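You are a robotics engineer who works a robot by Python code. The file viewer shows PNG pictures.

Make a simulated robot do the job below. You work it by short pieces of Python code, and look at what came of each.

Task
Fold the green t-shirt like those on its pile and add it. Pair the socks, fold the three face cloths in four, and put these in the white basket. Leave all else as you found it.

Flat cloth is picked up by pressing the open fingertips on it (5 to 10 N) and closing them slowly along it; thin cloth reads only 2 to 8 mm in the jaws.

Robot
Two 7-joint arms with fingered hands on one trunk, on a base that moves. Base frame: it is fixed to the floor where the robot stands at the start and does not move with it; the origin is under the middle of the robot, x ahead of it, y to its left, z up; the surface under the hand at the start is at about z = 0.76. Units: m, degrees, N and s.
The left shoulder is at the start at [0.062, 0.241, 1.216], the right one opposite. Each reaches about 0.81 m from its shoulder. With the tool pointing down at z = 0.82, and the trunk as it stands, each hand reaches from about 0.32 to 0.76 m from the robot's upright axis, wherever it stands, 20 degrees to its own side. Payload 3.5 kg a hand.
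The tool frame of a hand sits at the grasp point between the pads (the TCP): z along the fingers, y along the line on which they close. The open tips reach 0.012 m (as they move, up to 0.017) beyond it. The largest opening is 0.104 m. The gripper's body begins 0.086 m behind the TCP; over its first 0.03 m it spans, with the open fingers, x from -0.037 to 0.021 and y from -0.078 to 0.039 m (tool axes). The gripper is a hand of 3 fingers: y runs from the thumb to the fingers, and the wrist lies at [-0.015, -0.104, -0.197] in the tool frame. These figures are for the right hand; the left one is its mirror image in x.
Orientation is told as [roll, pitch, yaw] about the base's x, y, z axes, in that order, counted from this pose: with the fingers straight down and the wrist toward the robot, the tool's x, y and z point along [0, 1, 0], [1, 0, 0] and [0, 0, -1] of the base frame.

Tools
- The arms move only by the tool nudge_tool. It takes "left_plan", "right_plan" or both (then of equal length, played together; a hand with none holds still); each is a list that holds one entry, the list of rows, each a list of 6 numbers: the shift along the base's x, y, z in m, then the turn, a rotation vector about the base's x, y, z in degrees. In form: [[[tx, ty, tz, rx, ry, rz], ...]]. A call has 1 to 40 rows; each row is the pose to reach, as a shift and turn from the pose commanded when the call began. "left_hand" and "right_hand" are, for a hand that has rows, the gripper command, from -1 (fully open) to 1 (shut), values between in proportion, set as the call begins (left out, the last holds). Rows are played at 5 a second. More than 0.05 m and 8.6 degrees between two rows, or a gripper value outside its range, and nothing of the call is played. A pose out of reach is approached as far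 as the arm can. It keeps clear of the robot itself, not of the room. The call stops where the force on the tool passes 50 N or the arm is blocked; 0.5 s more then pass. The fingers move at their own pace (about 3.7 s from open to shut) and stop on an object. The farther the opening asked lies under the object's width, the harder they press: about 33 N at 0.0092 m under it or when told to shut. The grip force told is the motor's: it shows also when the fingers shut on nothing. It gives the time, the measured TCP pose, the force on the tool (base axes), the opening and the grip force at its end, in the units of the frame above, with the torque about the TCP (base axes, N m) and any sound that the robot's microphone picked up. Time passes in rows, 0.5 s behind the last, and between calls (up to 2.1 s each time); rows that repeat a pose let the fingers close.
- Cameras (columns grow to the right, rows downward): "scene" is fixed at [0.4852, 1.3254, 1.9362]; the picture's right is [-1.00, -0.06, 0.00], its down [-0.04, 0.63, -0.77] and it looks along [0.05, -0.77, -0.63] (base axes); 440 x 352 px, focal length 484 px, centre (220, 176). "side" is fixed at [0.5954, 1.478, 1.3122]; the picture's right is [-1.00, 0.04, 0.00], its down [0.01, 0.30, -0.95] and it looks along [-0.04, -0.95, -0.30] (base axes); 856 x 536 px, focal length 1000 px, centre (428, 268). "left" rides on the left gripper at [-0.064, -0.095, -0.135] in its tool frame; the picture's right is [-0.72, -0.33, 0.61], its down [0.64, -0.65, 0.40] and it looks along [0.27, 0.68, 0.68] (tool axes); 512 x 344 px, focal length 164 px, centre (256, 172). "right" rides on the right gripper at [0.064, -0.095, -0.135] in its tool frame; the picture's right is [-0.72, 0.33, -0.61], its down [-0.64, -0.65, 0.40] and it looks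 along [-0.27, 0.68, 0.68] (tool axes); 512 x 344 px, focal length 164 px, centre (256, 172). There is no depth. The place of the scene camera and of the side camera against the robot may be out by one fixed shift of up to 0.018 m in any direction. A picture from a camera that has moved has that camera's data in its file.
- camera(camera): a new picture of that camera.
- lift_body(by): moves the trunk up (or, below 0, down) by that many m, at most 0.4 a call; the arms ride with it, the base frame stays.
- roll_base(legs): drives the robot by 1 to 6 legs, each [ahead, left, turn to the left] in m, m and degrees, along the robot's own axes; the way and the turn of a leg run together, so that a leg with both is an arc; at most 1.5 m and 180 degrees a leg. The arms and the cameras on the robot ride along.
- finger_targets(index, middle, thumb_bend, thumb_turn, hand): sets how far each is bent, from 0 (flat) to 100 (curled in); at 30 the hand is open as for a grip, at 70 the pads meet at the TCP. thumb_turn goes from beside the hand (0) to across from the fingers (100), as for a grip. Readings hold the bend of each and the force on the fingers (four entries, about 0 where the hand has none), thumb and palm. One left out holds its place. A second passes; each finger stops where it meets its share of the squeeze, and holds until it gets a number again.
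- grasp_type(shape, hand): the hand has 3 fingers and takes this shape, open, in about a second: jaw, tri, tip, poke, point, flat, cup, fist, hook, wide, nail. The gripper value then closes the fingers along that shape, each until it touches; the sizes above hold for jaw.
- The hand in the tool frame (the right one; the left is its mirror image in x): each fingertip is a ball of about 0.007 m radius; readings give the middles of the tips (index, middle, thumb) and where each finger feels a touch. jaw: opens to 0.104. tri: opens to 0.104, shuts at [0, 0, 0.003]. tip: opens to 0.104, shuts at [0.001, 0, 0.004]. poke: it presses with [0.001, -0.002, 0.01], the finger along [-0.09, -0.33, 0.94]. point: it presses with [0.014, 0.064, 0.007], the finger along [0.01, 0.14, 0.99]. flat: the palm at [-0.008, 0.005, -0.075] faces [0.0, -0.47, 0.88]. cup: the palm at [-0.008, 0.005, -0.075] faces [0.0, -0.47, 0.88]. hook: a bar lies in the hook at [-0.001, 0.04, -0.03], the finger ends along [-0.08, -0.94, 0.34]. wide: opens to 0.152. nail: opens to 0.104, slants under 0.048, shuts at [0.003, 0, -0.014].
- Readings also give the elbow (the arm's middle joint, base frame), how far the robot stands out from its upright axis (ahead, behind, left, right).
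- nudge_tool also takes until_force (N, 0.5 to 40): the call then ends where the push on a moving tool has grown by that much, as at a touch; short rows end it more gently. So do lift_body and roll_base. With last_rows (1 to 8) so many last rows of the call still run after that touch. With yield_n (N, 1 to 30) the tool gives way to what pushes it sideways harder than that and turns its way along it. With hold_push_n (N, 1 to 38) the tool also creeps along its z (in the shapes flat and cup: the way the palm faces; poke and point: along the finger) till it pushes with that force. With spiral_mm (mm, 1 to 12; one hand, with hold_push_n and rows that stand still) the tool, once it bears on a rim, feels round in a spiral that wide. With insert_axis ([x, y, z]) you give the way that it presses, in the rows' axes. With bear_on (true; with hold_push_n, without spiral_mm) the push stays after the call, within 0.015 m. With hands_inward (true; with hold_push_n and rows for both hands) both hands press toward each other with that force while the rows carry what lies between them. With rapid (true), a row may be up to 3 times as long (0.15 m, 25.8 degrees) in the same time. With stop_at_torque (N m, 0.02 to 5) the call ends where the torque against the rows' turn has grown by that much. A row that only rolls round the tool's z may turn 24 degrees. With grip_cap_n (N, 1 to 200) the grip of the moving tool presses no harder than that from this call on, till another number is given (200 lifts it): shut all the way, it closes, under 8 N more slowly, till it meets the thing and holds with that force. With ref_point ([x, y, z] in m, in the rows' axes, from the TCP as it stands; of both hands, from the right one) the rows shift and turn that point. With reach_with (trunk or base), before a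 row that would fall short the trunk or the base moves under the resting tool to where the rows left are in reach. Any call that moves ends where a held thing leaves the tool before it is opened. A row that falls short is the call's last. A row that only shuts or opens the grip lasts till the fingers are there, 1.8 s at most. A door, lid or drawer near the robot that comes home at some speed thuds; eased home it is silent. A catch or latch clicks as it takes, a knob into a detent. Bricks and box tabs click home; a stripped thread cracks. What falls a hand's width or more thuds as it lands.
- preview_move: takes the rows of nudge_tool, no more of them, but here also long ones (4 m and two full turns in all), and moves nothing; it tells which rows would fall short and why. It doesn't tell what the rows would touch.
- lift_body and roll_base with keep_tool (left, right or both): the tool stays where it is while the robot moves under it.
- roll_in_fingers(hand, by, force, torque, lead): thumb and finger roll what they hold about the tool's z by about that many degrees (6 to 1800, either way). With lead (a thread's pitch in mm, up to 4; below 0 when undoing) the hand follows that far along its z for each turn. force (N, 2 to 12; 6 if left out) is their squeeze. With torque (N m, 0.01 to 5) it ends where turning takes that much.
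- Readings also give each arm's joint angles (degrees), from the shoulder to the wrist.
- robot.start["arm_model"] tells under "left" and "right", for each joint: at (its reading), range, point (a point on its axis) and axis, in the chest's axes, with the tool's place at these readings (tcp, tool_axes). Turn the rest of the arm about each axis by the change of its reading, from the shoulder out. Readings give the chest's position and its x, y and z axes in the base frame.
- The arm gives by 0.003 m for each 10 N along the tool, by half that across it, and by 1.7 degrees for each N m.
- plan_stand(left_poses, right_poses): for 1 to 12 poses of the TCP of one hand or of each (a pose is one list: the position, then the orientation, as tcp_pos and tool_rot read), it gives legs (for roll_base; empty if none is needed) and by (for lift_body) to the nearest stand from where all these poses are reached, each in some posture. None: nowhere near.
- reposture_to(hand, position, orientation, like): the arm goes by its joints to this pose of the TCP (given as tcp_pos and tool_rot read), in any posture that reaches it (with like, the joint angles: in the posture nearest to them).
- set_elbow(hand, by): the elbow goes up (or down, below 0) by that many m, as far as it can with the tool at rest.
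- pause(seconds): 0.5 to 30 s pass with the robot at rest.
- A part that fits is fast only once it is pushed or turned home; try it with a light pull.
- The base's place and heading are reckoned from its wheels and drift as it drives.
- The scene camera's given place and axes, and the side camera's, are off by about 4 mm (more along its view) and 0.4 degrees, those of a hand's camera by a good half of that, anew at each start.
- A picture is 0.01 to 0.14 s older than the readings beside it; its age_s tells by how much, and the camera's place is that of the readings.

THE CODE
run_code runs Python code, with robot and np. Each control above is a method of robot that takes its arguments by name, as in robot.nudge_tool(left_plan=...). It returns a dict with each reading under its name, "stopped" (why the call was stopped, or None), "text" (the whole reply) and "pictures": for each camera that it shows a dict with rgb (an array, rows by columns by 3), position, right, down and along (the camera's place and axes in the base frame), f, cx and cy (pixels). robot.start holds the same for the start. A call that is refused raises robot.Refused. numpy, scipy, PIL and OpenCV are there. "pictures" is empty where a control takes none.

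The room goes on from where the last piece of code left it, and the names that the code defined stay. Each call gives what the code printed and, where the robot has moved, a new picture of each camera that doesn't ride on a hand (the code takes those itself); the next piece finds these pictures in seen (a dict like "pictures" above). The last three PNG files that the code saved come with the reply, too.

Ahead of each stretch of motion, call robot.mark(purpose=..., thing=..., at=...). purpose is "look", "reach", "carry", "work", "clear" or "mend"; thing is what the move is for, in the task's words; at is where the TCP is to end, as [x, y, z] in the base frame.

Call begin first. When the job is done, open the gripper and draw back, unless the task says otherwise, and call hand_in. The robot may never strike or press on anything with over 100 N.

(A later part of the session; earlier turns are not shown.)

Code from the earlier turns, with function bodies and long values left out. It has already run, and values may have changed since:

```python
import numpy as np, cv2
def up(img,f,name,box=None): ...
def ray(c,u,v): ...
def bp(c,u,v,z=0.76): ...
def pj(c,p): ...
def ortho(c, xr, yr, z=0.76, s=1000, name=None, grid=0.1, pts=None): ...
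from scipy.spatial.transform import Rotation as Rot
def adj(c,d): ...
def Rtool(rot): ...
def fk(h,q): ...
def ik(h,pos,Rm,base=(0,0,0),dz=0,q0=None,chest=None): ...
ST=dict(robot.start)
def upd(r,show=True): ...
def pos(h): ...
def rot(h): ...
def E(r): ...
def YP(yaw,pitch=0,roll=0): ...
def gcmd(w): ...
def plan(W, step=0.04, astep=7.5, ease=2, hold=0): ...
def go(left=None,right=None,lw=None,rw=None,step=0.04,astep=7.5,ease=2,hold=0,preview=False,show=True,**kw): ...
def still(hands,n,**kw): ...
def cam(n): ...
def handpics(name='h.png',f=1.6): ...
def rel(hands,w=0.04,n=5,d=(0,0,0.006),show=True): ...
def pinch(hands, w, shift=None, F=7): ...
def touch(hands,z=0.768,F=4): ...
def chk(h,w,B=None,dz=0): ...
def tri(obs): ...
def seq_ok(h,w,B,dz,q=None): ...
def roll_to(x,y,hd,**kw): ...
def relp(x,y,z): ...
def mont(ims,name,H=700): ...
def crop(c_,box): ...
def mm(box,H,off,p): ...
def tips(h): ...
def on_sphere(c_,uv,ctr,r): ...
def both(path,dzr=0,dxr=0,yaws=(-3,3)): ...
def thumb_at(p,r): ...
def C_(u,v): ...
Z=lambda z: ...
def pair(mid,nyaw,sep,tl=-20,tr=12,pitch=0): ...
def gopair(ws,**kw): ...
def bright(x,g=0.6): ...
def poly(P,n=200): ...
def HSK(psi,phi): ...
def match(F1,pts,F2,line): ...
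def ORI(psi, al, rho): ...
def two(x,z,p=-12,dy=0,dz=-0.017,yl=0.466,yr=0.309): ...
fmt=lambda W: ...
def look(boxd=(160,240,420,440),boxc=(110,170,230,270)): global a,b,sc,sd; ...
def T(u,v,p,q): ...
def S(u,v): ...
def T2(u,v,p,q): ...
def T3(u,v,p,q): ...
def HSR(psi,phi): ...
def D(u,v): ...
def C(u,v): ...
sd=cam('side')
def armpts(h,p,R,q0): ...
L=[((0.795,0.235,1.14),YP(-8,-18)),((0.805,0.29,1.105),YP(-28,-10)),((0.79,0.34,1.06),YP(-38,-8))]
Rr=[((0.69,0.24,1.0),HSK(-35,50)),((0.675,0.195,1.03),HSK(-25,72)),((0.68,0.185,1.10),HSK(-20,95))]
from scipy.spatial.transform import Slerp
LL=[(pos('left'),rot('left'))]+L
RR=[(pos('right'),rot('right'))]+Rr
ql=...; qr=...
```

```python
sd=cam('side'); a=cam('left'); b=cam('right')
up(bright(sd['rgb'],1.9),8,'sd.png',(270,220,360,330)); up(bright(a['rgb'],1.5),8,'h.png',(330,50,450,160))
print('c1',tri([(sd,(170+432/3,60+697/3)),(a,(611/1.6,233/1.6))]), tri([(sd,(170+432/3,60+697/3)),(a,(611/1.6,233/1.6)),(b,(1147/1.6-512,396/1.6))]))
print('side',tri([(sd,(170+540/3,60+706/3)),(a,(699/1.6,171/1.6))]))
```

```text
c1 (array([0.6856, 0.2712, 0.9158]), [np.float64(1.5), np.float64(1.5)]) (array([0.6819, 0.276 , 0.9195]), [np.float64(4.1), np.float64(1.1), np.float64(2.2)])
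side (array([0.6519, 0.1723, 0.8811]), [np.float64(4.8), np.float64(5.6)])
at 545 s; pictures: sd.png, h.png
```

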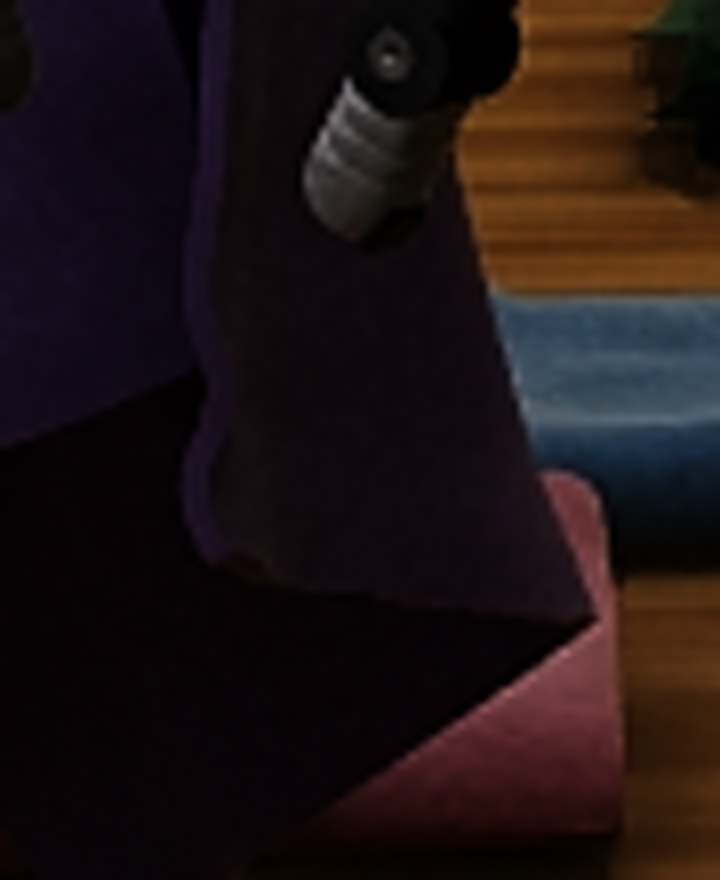

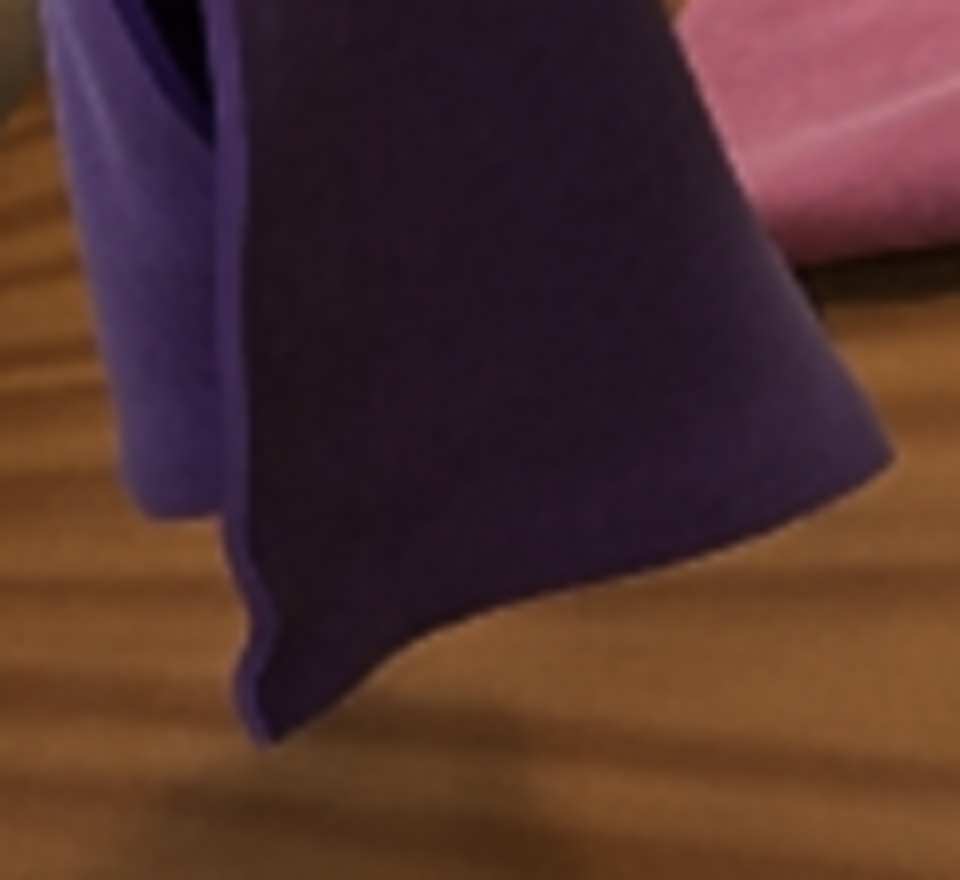

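```python
sd=cam('side'); a=cam('left'); b=cam('right')
up(bright(sd['rgb'],1.9),8,'sd.png',(270,220,360,330)); up(bright(a['rgb'],1.5),8,'h.png',(330,50,450,160))
```

```text
at 547 s; pictures: sd.png, h.png
```

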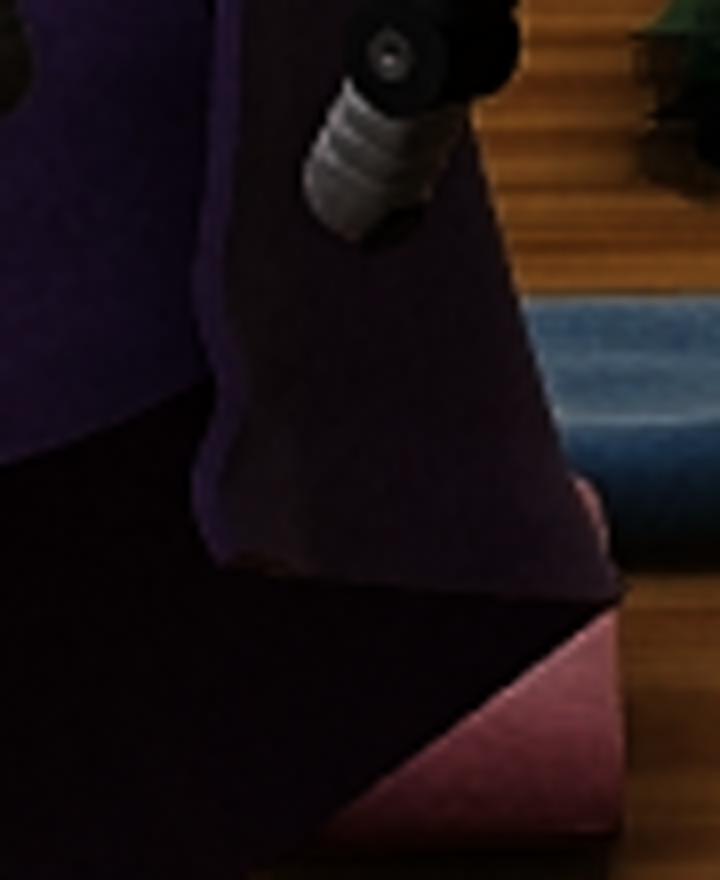

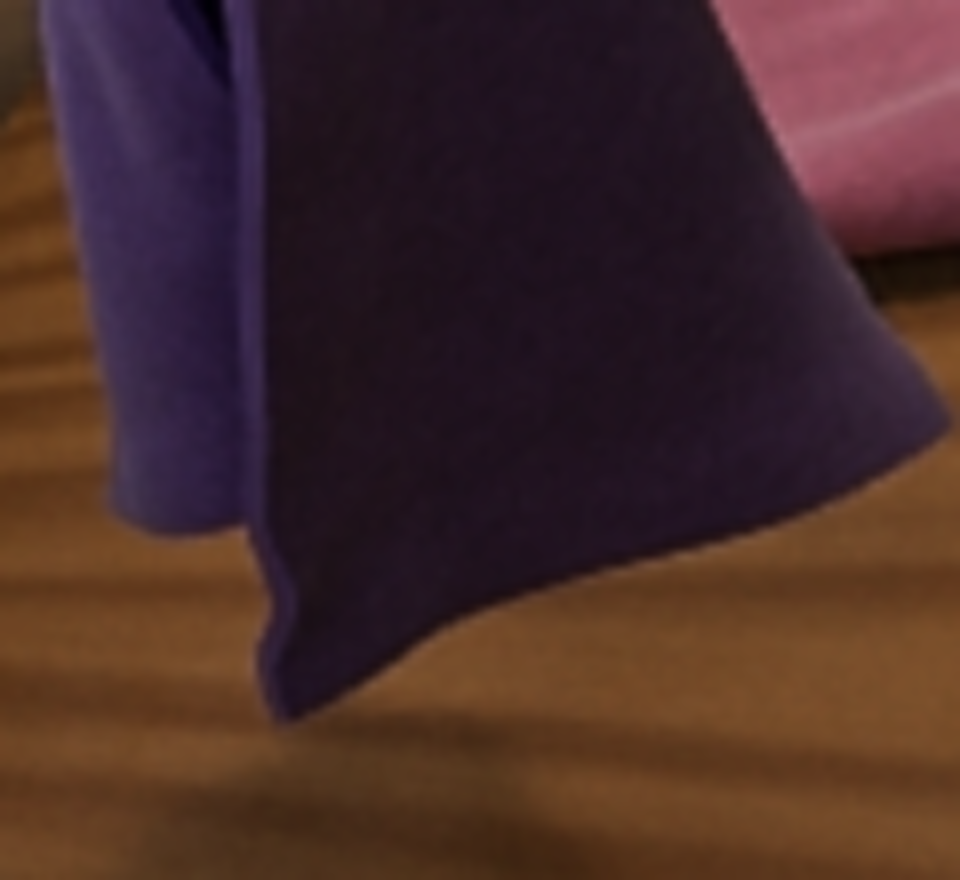

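```python
c1,_=tri([(sd,(270+222/8,220+565/8)),(a,(330+288/8,50+722/8))]); print(c1,_)
print('side',tri([(sd,(270+622/8,220+600/8)),(a,(330+950/8,50+428/8))]))
for psi in (-100,-90):
    d=np.array([np.cos(np.radians(psi)),np.sin(np.radians(psi)),0])
    w=[(c1-0.11*d+[0,0,0.06],HSK(-100,50)),(c1-0.045*d+[0,0,0.025],HSK(psi,25)),(c1+0.012*d+[0,0,0.016],HSK(psi,25))]
    chk('left',w); go(left=w,preview=True,step=0.025)
```

```text
[0.708  0.2666 0.9177] [np.float64(0.1), np.float64(0.0)]
side (array([0.6497, 0.1571, 0.8739]), [np.float64(0.1), np.float64(0.2)])
left [0.727 0.375 0.978] [-40.   0. -10.] [ 60.  35. -44.  77.  78. -55.  26.] 0.0 [0.39 0.63 1.08]
left [0.716 0.311 0.943] [-65.  -0. -10.] [ 47.  23. -33.  67.  95. -48.  10.] 0.0 [0.37 0.58 1.01]
left [0.706 0.255 0.934] [-65.  -0. -10.] [ 46.  19. -37.  69.  89. -42.  15.] 0.0 [0.37 0.56 1.01]
14 rows every row is in reach
left fingertips at the last pose, as now bent (base frame): [[0.735, 0.244, 0.937], [0.737, 0.251, 0.922], [0.676, 0.258, 0.932]]
left [0.708 0.377 0.978] [-40.   0. -10.] [ 57.  38. -45.  84.  77. -54.  30.] 0.0 [0.38 0.65 1.07]
left [0.708 0.312 0.943] [-65.   0.   0.] [ 42.  29. -38.  81.  83. -33.  31.] 0.0 [0.35 0.61 1.01]
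left [0.708 0.255 0.934] [-65.   0.   0.] [ 43.  22. -41.  79.  72. -31.  38.] 0.0 [0.36 0.58 1.  ]
14 rows every row is in reach
left fingertips at the last pose, as now bent (base frame): [[0.739, 0.249, 0.937], [0.739, 0.256, 0.922], [0.678, 0.252, 0.932]]
at 549 s; pictures: scene, side
```

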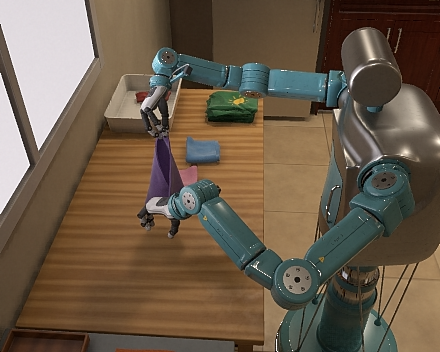

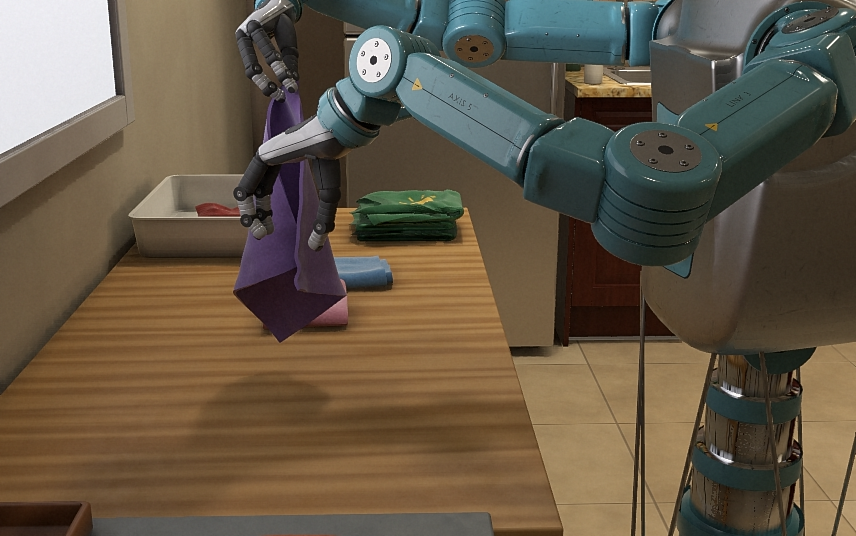

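```python
psi=-110; d=np.array([np.cos(np.radians(psi)),np.sin(np.radians(psi)),0]); tg=np.array([0.7045,0.249,0.929])
w=[(tg-0.11*d+[0,0,0.05],HSK(-108,50)),(tg-0.05*d+[0,0,0.018],HSK(psi,20)),(tg,HSK(psi,20))]
robot.mark(purpose='mend',thing='purple face cloth',at=list(tg))
go(left=w,lw=0.03,step=0.022)
print(tips('left').round(4))
sc=cam('scene'); sd=cam('side'); a,b=handpics()
up(bright(a['rgb'],1.6),7,'h2.png',(200,130,340,260)); up(bright(sc['rgb'],1.7),12,'sc.png',(135,160,205,235))
```

```text
t 552.7 stopped: None base [0.1076, 0.2403, -0.4]
  left [0.7053, 0.2495, 0.9283] [-69.7, -0.1, -19.7] F [2.5, -2.0, -0.1] w 0.0311 g 0.0 el [0.401, 0.516, 1.033]
  right [0.7205, 0.1795, 1.1595] [35.2, -8.0, 48.2] F [1.2, 0.6, -3.8] w 0.0 g 33.2 el [0.463, -0.032, 1.222]
   ["left joints allow a turn about the tool's z of: [10.0, -80.0]"]
[[0.725  0.2369 0.9326]
 [0.7259 0.2426 0.9168]
 [0.6827 0.254  0.9281]]
at 553 s; pictures: scene, side, h.png, h2.png, sc.png
```

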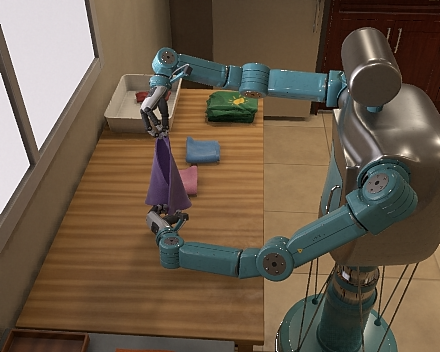

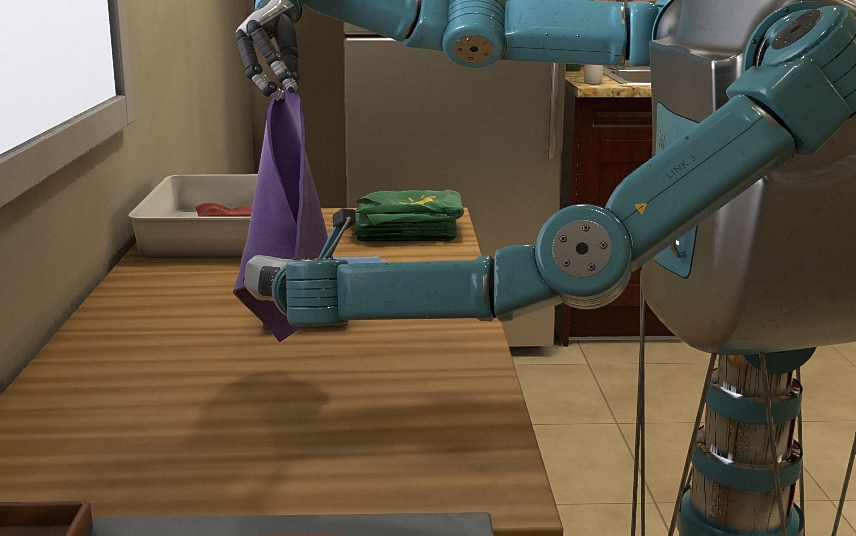

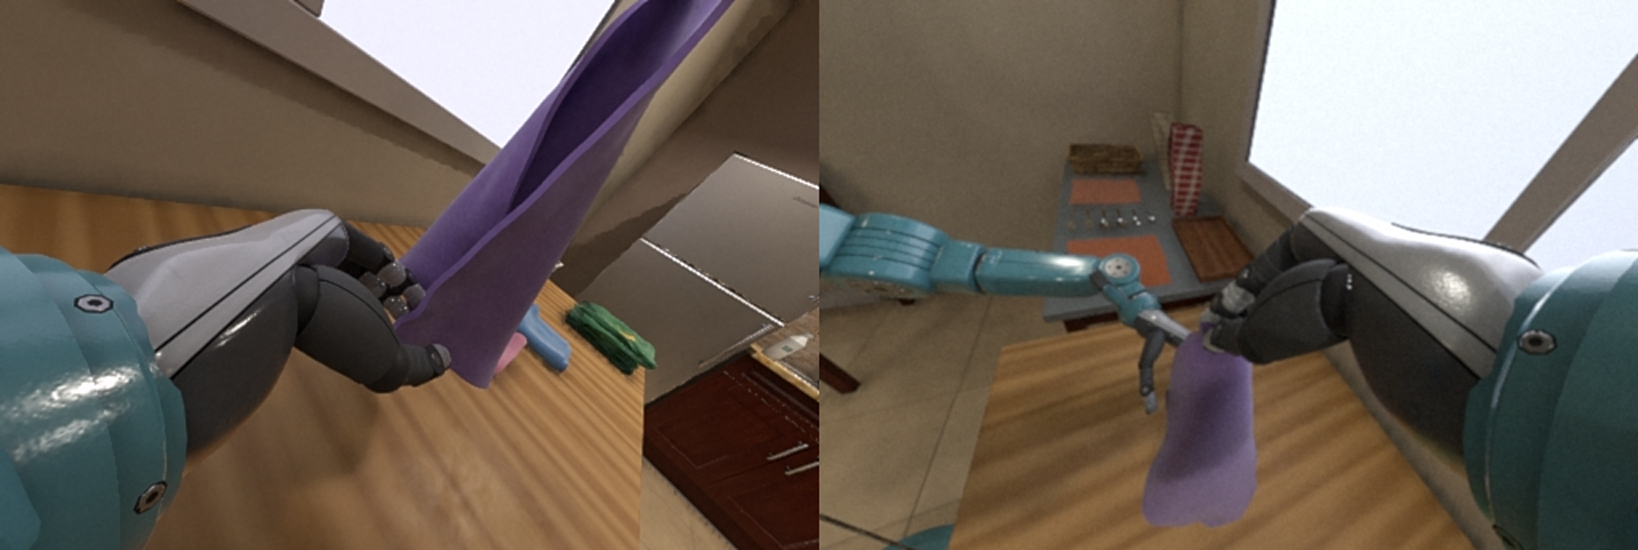

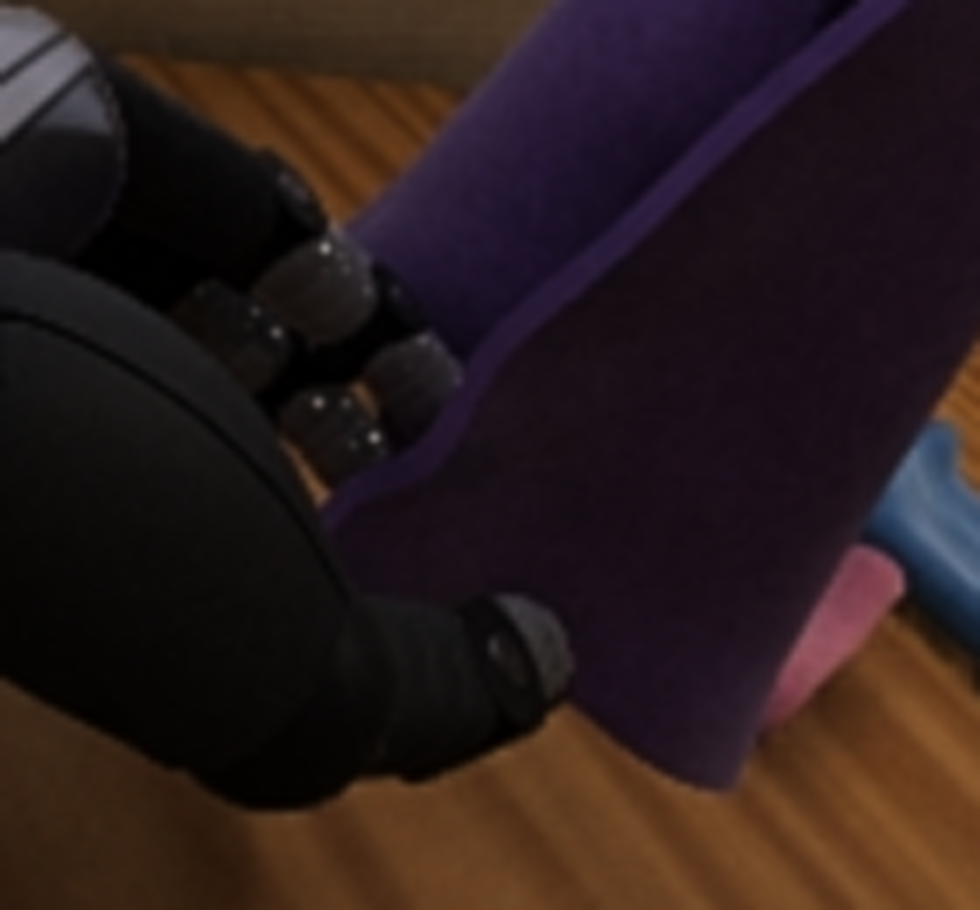

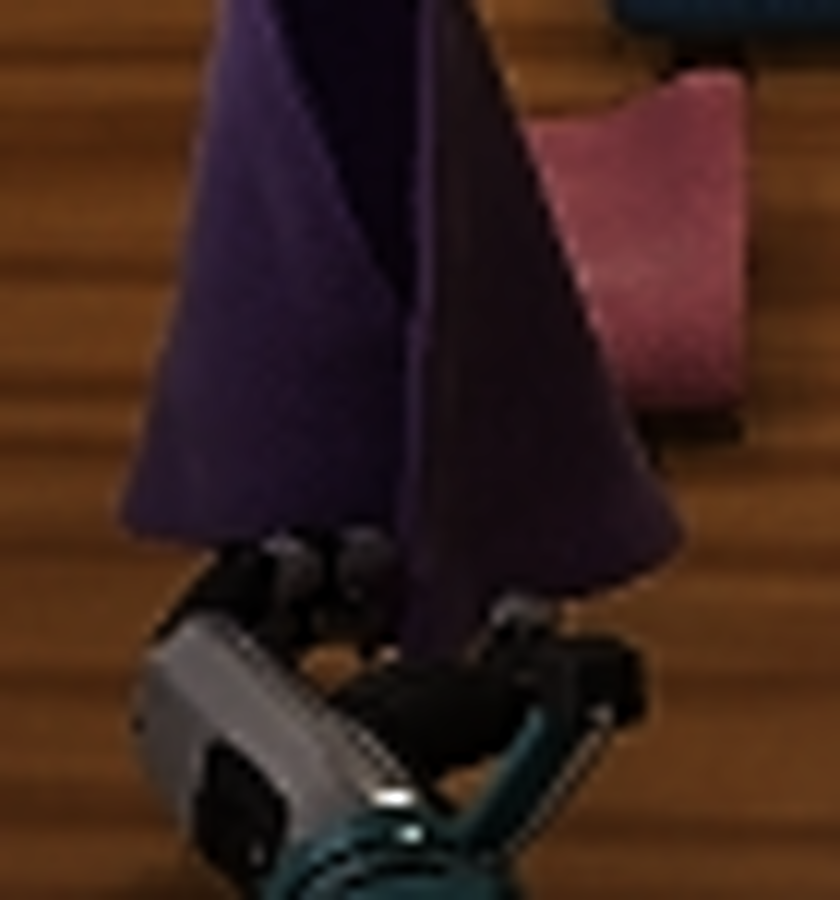

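```python
still(['left'],2,left_hand=1)
L=[((0.725,0.305,0.965),YP(-16,-4,-48)),((0.745,0.355,1.02),YP(-12,-8,-25)),((0.76,0.377,1.07),YP(-10,-10,-12))]
Rr=[((0.735,0.16,1.14),YP(32,-9,36)),((0.75,0.145,1.11),YP(18,-10,38)),((0.76,0.143,1.07),YP(8,-10,38))]
for l,r_ in zip(L,Rr): print(np.linalg.norm(np.array(l[0])-r_[0]))
go(left=L,right=Rr,step=0.018,astep=5,hold=1)
look((200,40,480,440),(130,130,240,280))
up(bright(sd['rgb'],1.6),3,'sd.png',(150,80,460,420))
```

```text
t 557.5 stopped: None base [0.1076, 0.2403, -0.4]
  left [0.7053, 0.2494, 0.9284] [-69.7, -0.1, -19.7] F [1.6, -2.1, 0.1] w 0.0 g 33.3 el [0.401, 0.516, 1.033]
  right [0.7206, 0.1793, 1.1594] [35.2, -8.0, 48.1] F [1.5, 0.6, -4.1] w 0.0 g 33.3 el [0.463, -0.032, 1.222]
   ["left joints allow a turn about the tool's z of: [10.0, -80.0]"]
0.22748626332154648
0.2285278976405288
0.234
t 561.0 stopped: None base [0.1076, 0.2403, -0.4]
  left [0.7592, 0.3763, 1.0705] [-12.1, -9.8, -10.1] F [0.0, -1.8, -0.7] w 0.0 g 32.7 el [0.426, 0.614, 1.146]
  right [0.7601, 0.1436, 1.0695] [37.9, -9.8, 7.7] F [-0.9, 0.7, -0.8] w 0.0 g 33.0 el [0.415, -0.133, 1.117]
   ["left joints allow a turn about the tool's z of: [70.0, -100.0]", "right joints allow a turn about the tool's z of: [100.0, -60.0]"]
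at 562 s; pictures: scene, side, sc.png, h.png, sd.png
```

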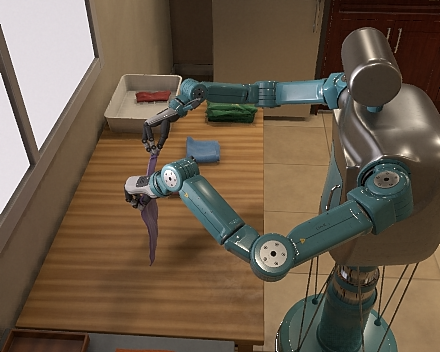

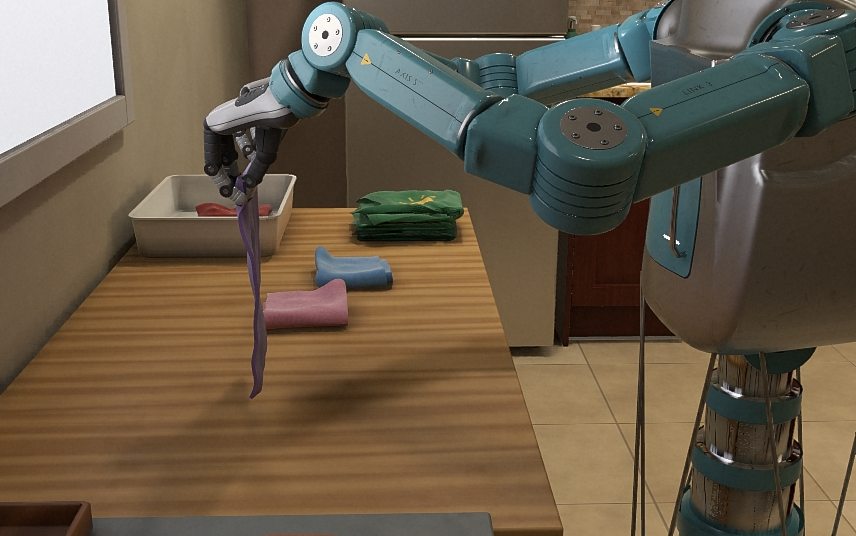

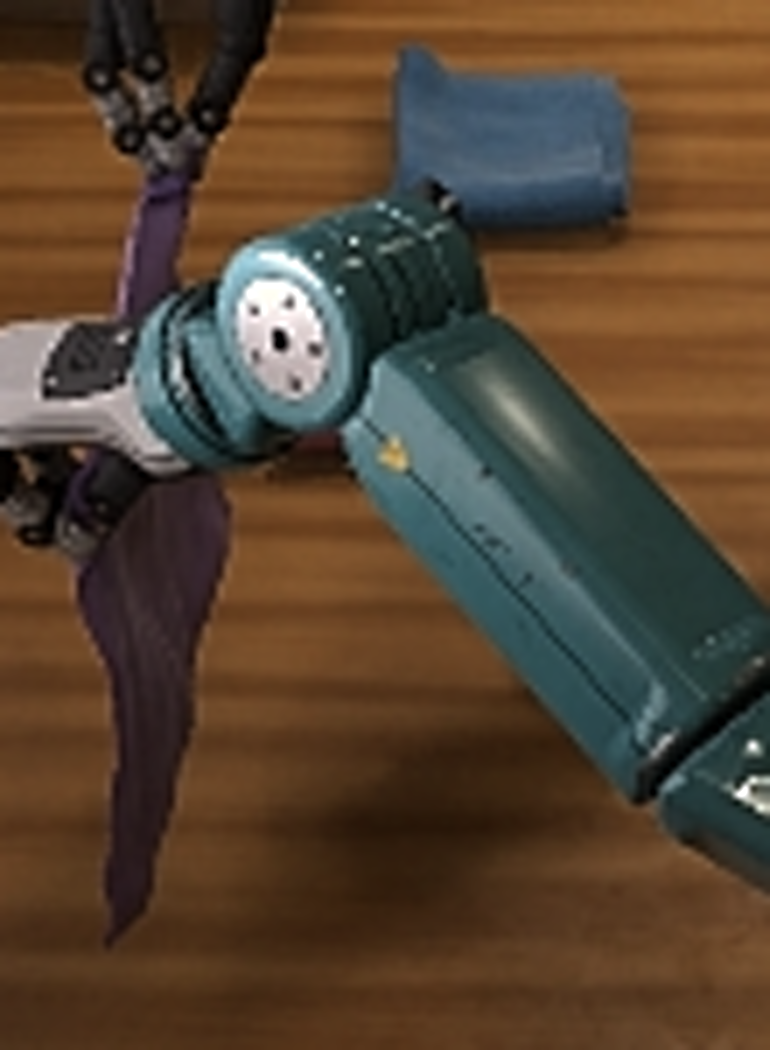

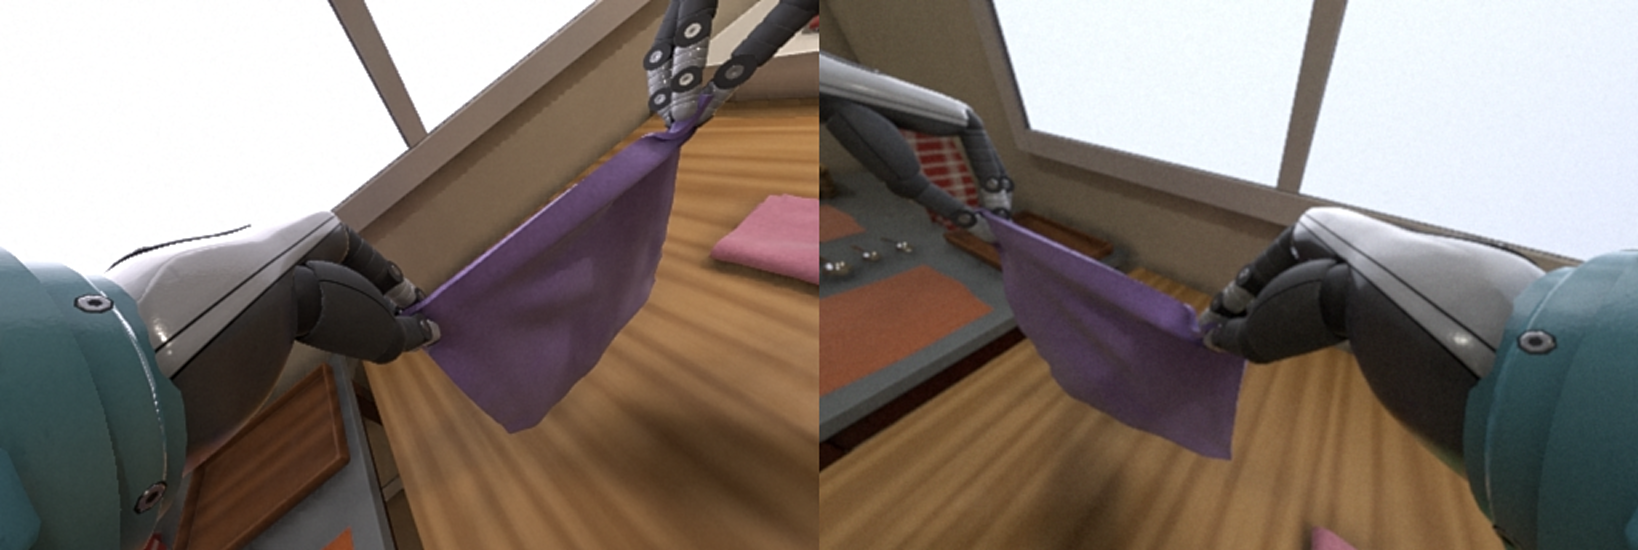

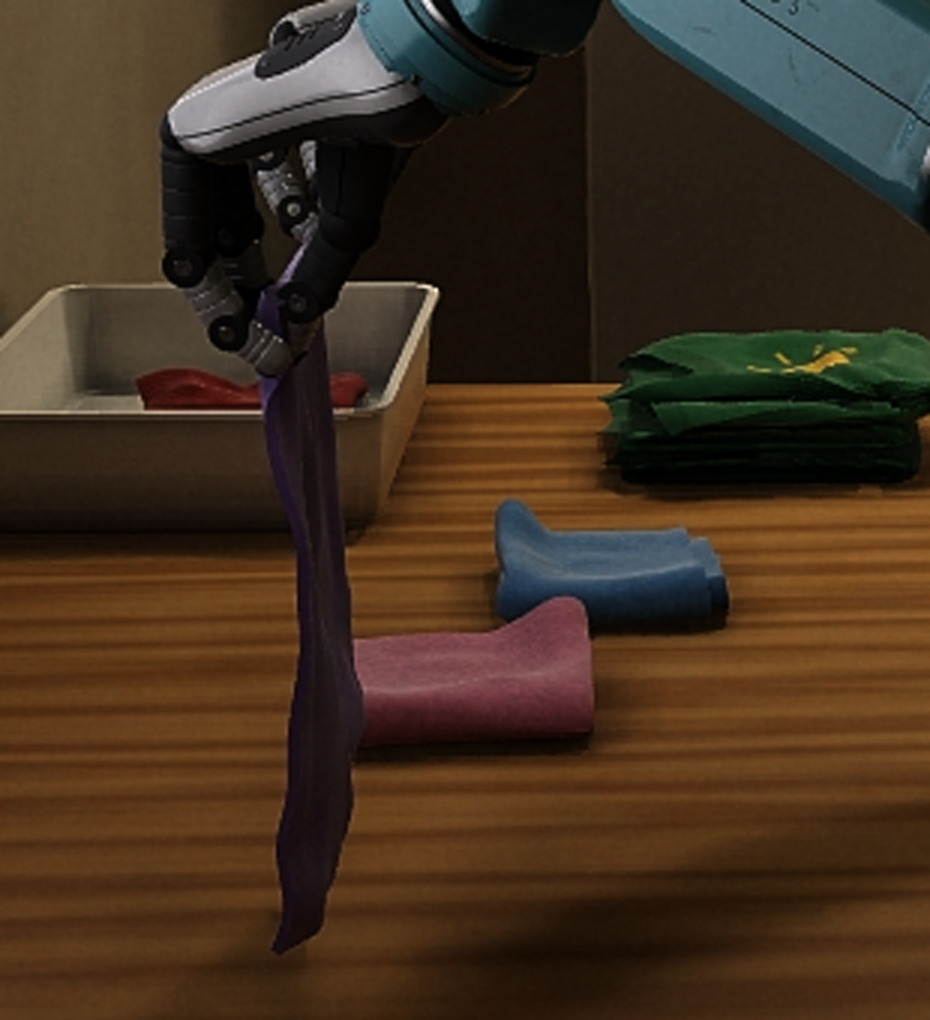

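```python
sc=cam('scene'); sd=cam('side'); a,b=handpics()
print(tri([(sd,(150+275/3,80+952/3)),(a,(509/1.6,434/1.6))]))
print(tri([(b,(1231/1.6-512,460/1.6)),(a,(657/1.6,280/1.6))]))
up(bright(sd['rgb'],1.6),3,'sd.png',(150,80,460,420))
```

```text
(array([0.7646, 0.3852, 0.8254]), [np.float64(2.7), np.float64(1.9)])
(array([0.7797, 0.1184, 0.8422]), [np.float64(0.8), np.float64(0.8)])
at 564 s; pictures: h.png, sd.png
```

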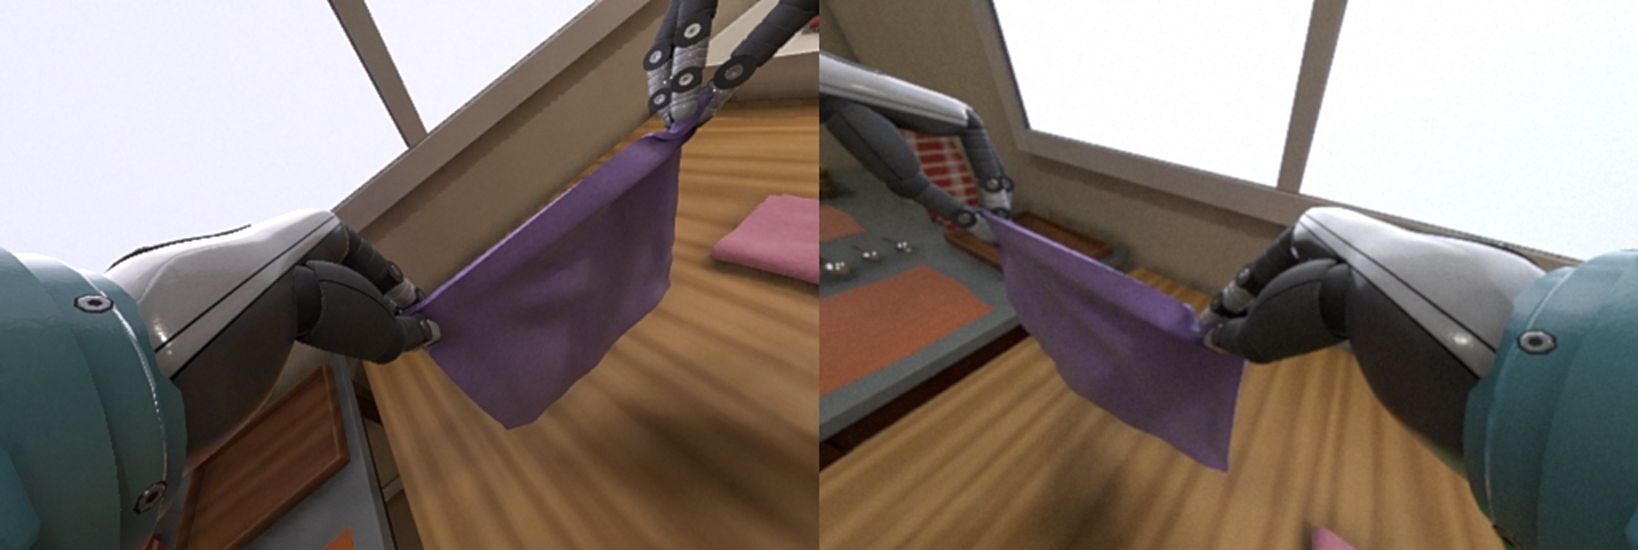

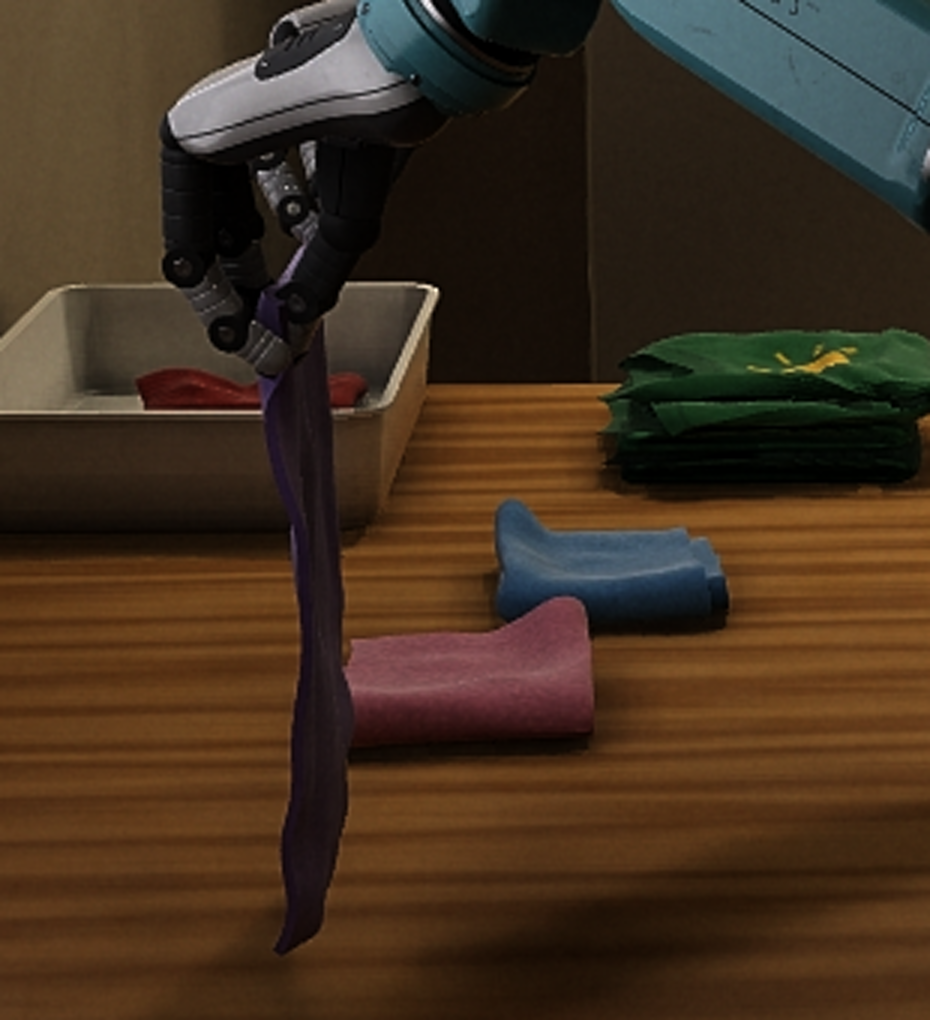

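```python
def pr(x,z,p=-10,dy=0,dxr=0): return ((x,0.376+dy,z),YP(-10,p,-10)),((x+dxr,0.144+dy,z),YP(8,p,38))
robot.mark(purpose='work',thing='purple face cloth',at=[0.625,0.376,0.895])
ws=[pr(0.778,1.04,-12),pr(0.765,1.012,-14),pr(0.73,0.993,-14),pr(0.69,0.965,-12),pr(0.65,0.93,-10),pr(0.622,0.895,-8)]
gopair(ws,step=0.018)
look((200,250,480,470),(130,180,250,300))
```

```text
t 568.3 stopped: None base [0.1076, 0.2403, -0.4]
  left [0.6221, 0.3765, 0.895] [-9.8, -8.0, -10.0] F [1.2, -1.5, 0.0] w 0.0 g 32.7 el [0.334, 0.67, 1.054]
  right [0.6219, 0.1434, 0.8954] [38.1, -8.3, 8.2] F [-0.3, 0.6, -1.1] w 0.0 g 33.2 el [0.304, -0.187, 1.027]
   ["left joints allow a turn about the tool's z of: [200.0, -130.0]", "right joints allow a turn about the tool's z of: [160.0, -10.0]"]
at 569 s; pictures: scene, side, sd.png, sc.png, h.png
```

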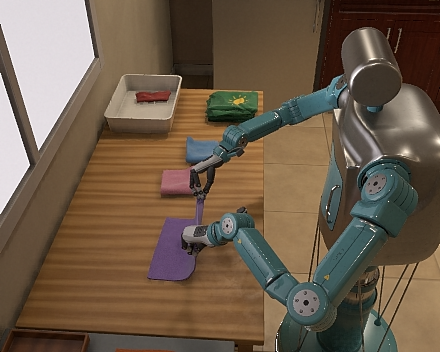

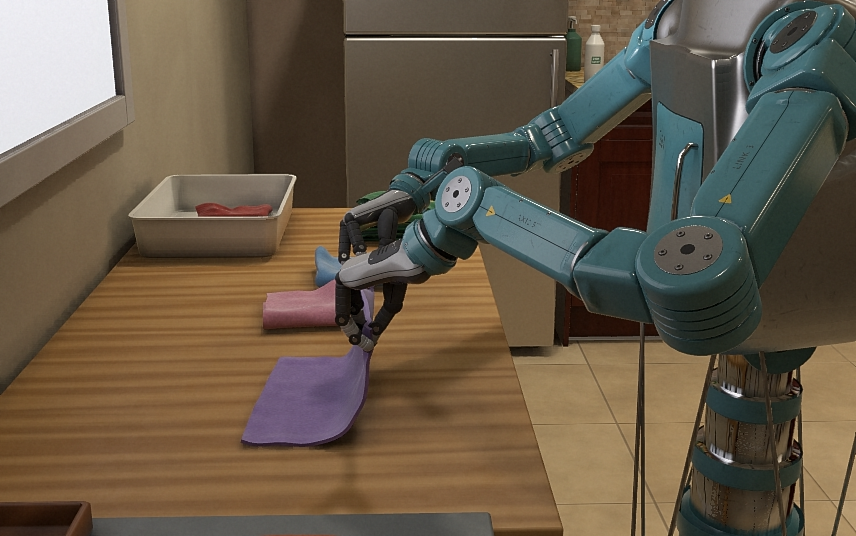

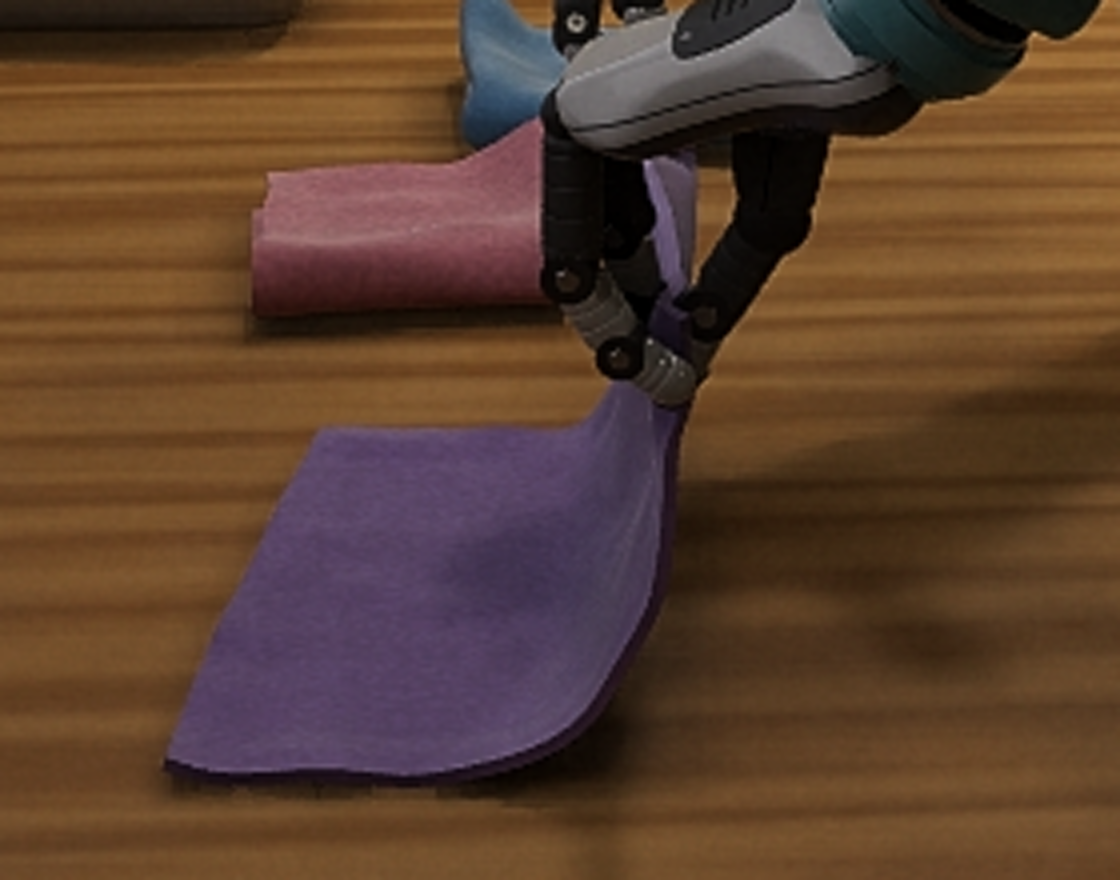

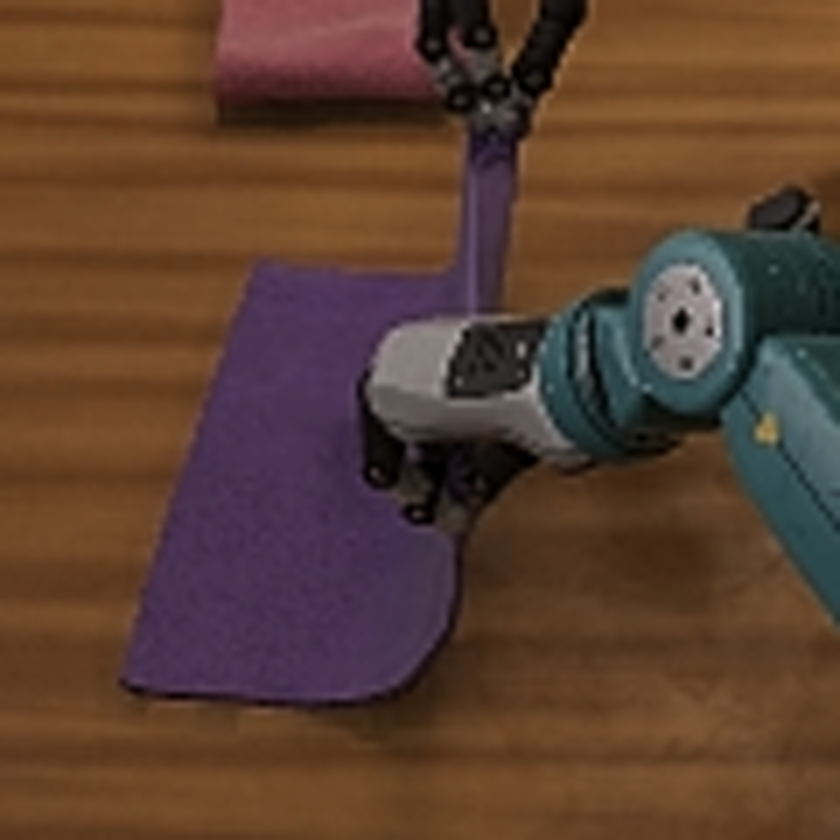

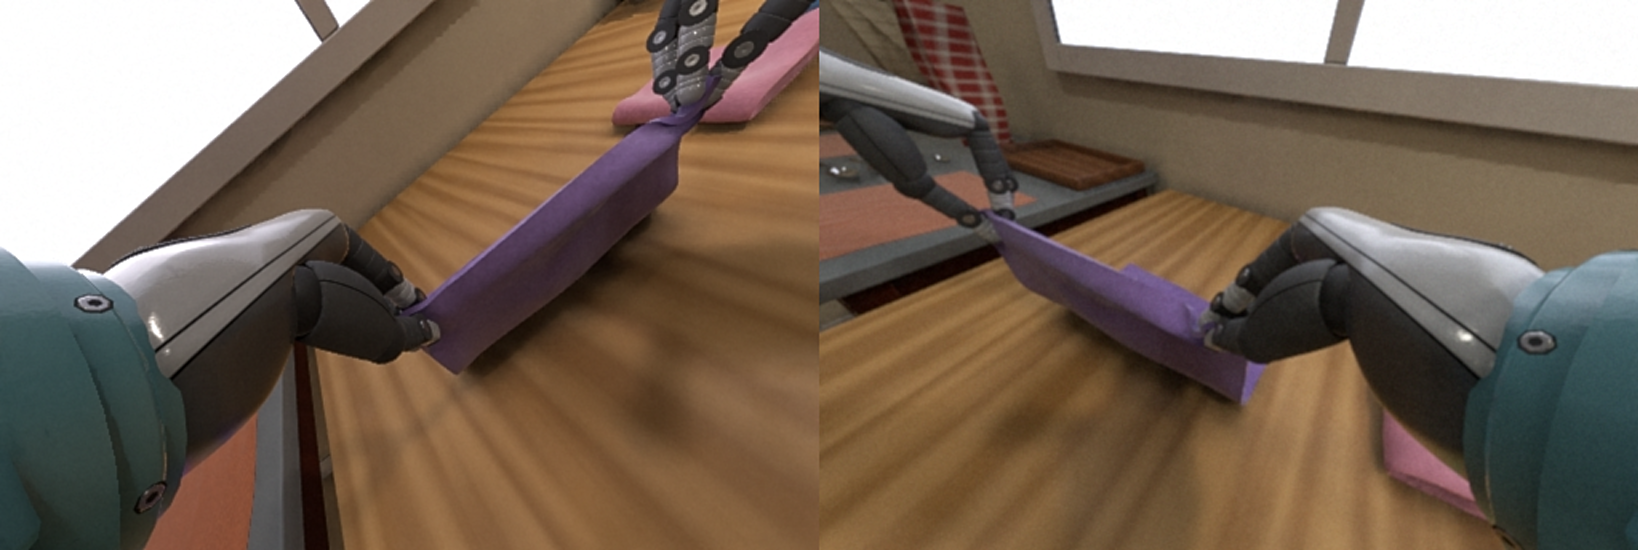

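```python
cl=tri([(sd,(200+165/4,250+765/4)),(sc,(130+122/7,180+685/7))])[0]; cr=tri([(sd,(200+320/4,250+428/4)),(sc,(130+253/7,180+262/7))])[0]
print(cl,cr,bp(sc,130+122/7,180+685/7,0.767),bp(sc,130+253/7,180+262/7,0.767),bp(b,1134/1.6-512,264/1.6,0.767))
xl=cl[0]-0.03; xr=cr[0]-0.03
ws=[pr(0.655,0.885,-4),pr(0.69,0.855,2,dxr=(xr-xl)/2),pr(xl-0.006,0.82,8,dxr=xr-xl),pr(xl,0.792,10,dxr=xr-xl)]
gopair(ws,preview=True,step=0.016)
```

```text
[0.7703 0.3874 0.7705] [0.7509 0.1215 0.7688] [0.77064027 0.38470883 0.767     ] [0.75160419 0.11960563 0.767     ] [0.77679666 0.38074224 0.767     ]
13 rows every row is in reach
left fingertips at the last pose, as now bent (base frame): [[0.744, 0.368, 0.788], [0.738, 0.387, 0.789], [0.735, 0.375, 0.79]]
right fingertips at the last pose, as now bent (base frame): [[0.72, 0.151, 0.793], [0.725, 0.139, 0.779], [0.715, 0.142, 0.788]]
at 569 s; pictures: scene, side
```

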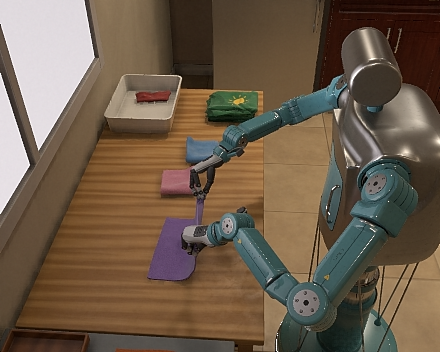

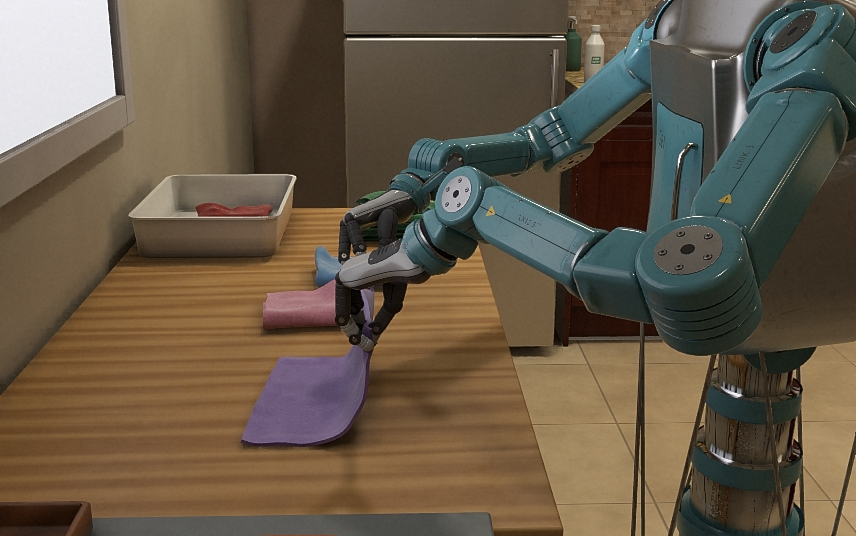

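```python
ws=[pr(0.655,0.885,-4,dy=-0.002,dxr=-0.004),pr(0.692,0.855,2,dy=-0.004,dxr=-0.012),pr(xl-0.008,0.82,8,dy=-0.006,dxr=xr-xl),pr(xl,0.794,10,dy=-0.007,dxr=xr-xl)]
robot.mark(purpose='work',thing='purple face cloth',at=[float(xl),0.369,0.794])
gopair(ws,step=0.016)
look((200,290,440,470),(130,190,230,300))
```

```text
t 571.8 stopped: None base [0.1076, 0.2403, -0.4]
  left [0.7403, 0.3686, 0.7943] [-10.2, 9.9, -9.9] F [0.5, -2.1, -0.1] w 0.0 g 32.8 el [0.425, 0.52, 1.072]
  right [0.7208, 0.1374, 0.7947] [38.3, 10.1, 8.1] F [0.6, 0.7, -2.2] w 0.0 g 32.8 el [0.403, -0.059, 1.044]
   ["left joints allow a turn about the tool's z of: [10.0, -40.0]", "right joints allow a turn about the tool's z of: [60.0, -10.0]"]
at 572 s; pictures: scene, side, sd.png, sc.png, h.png
```

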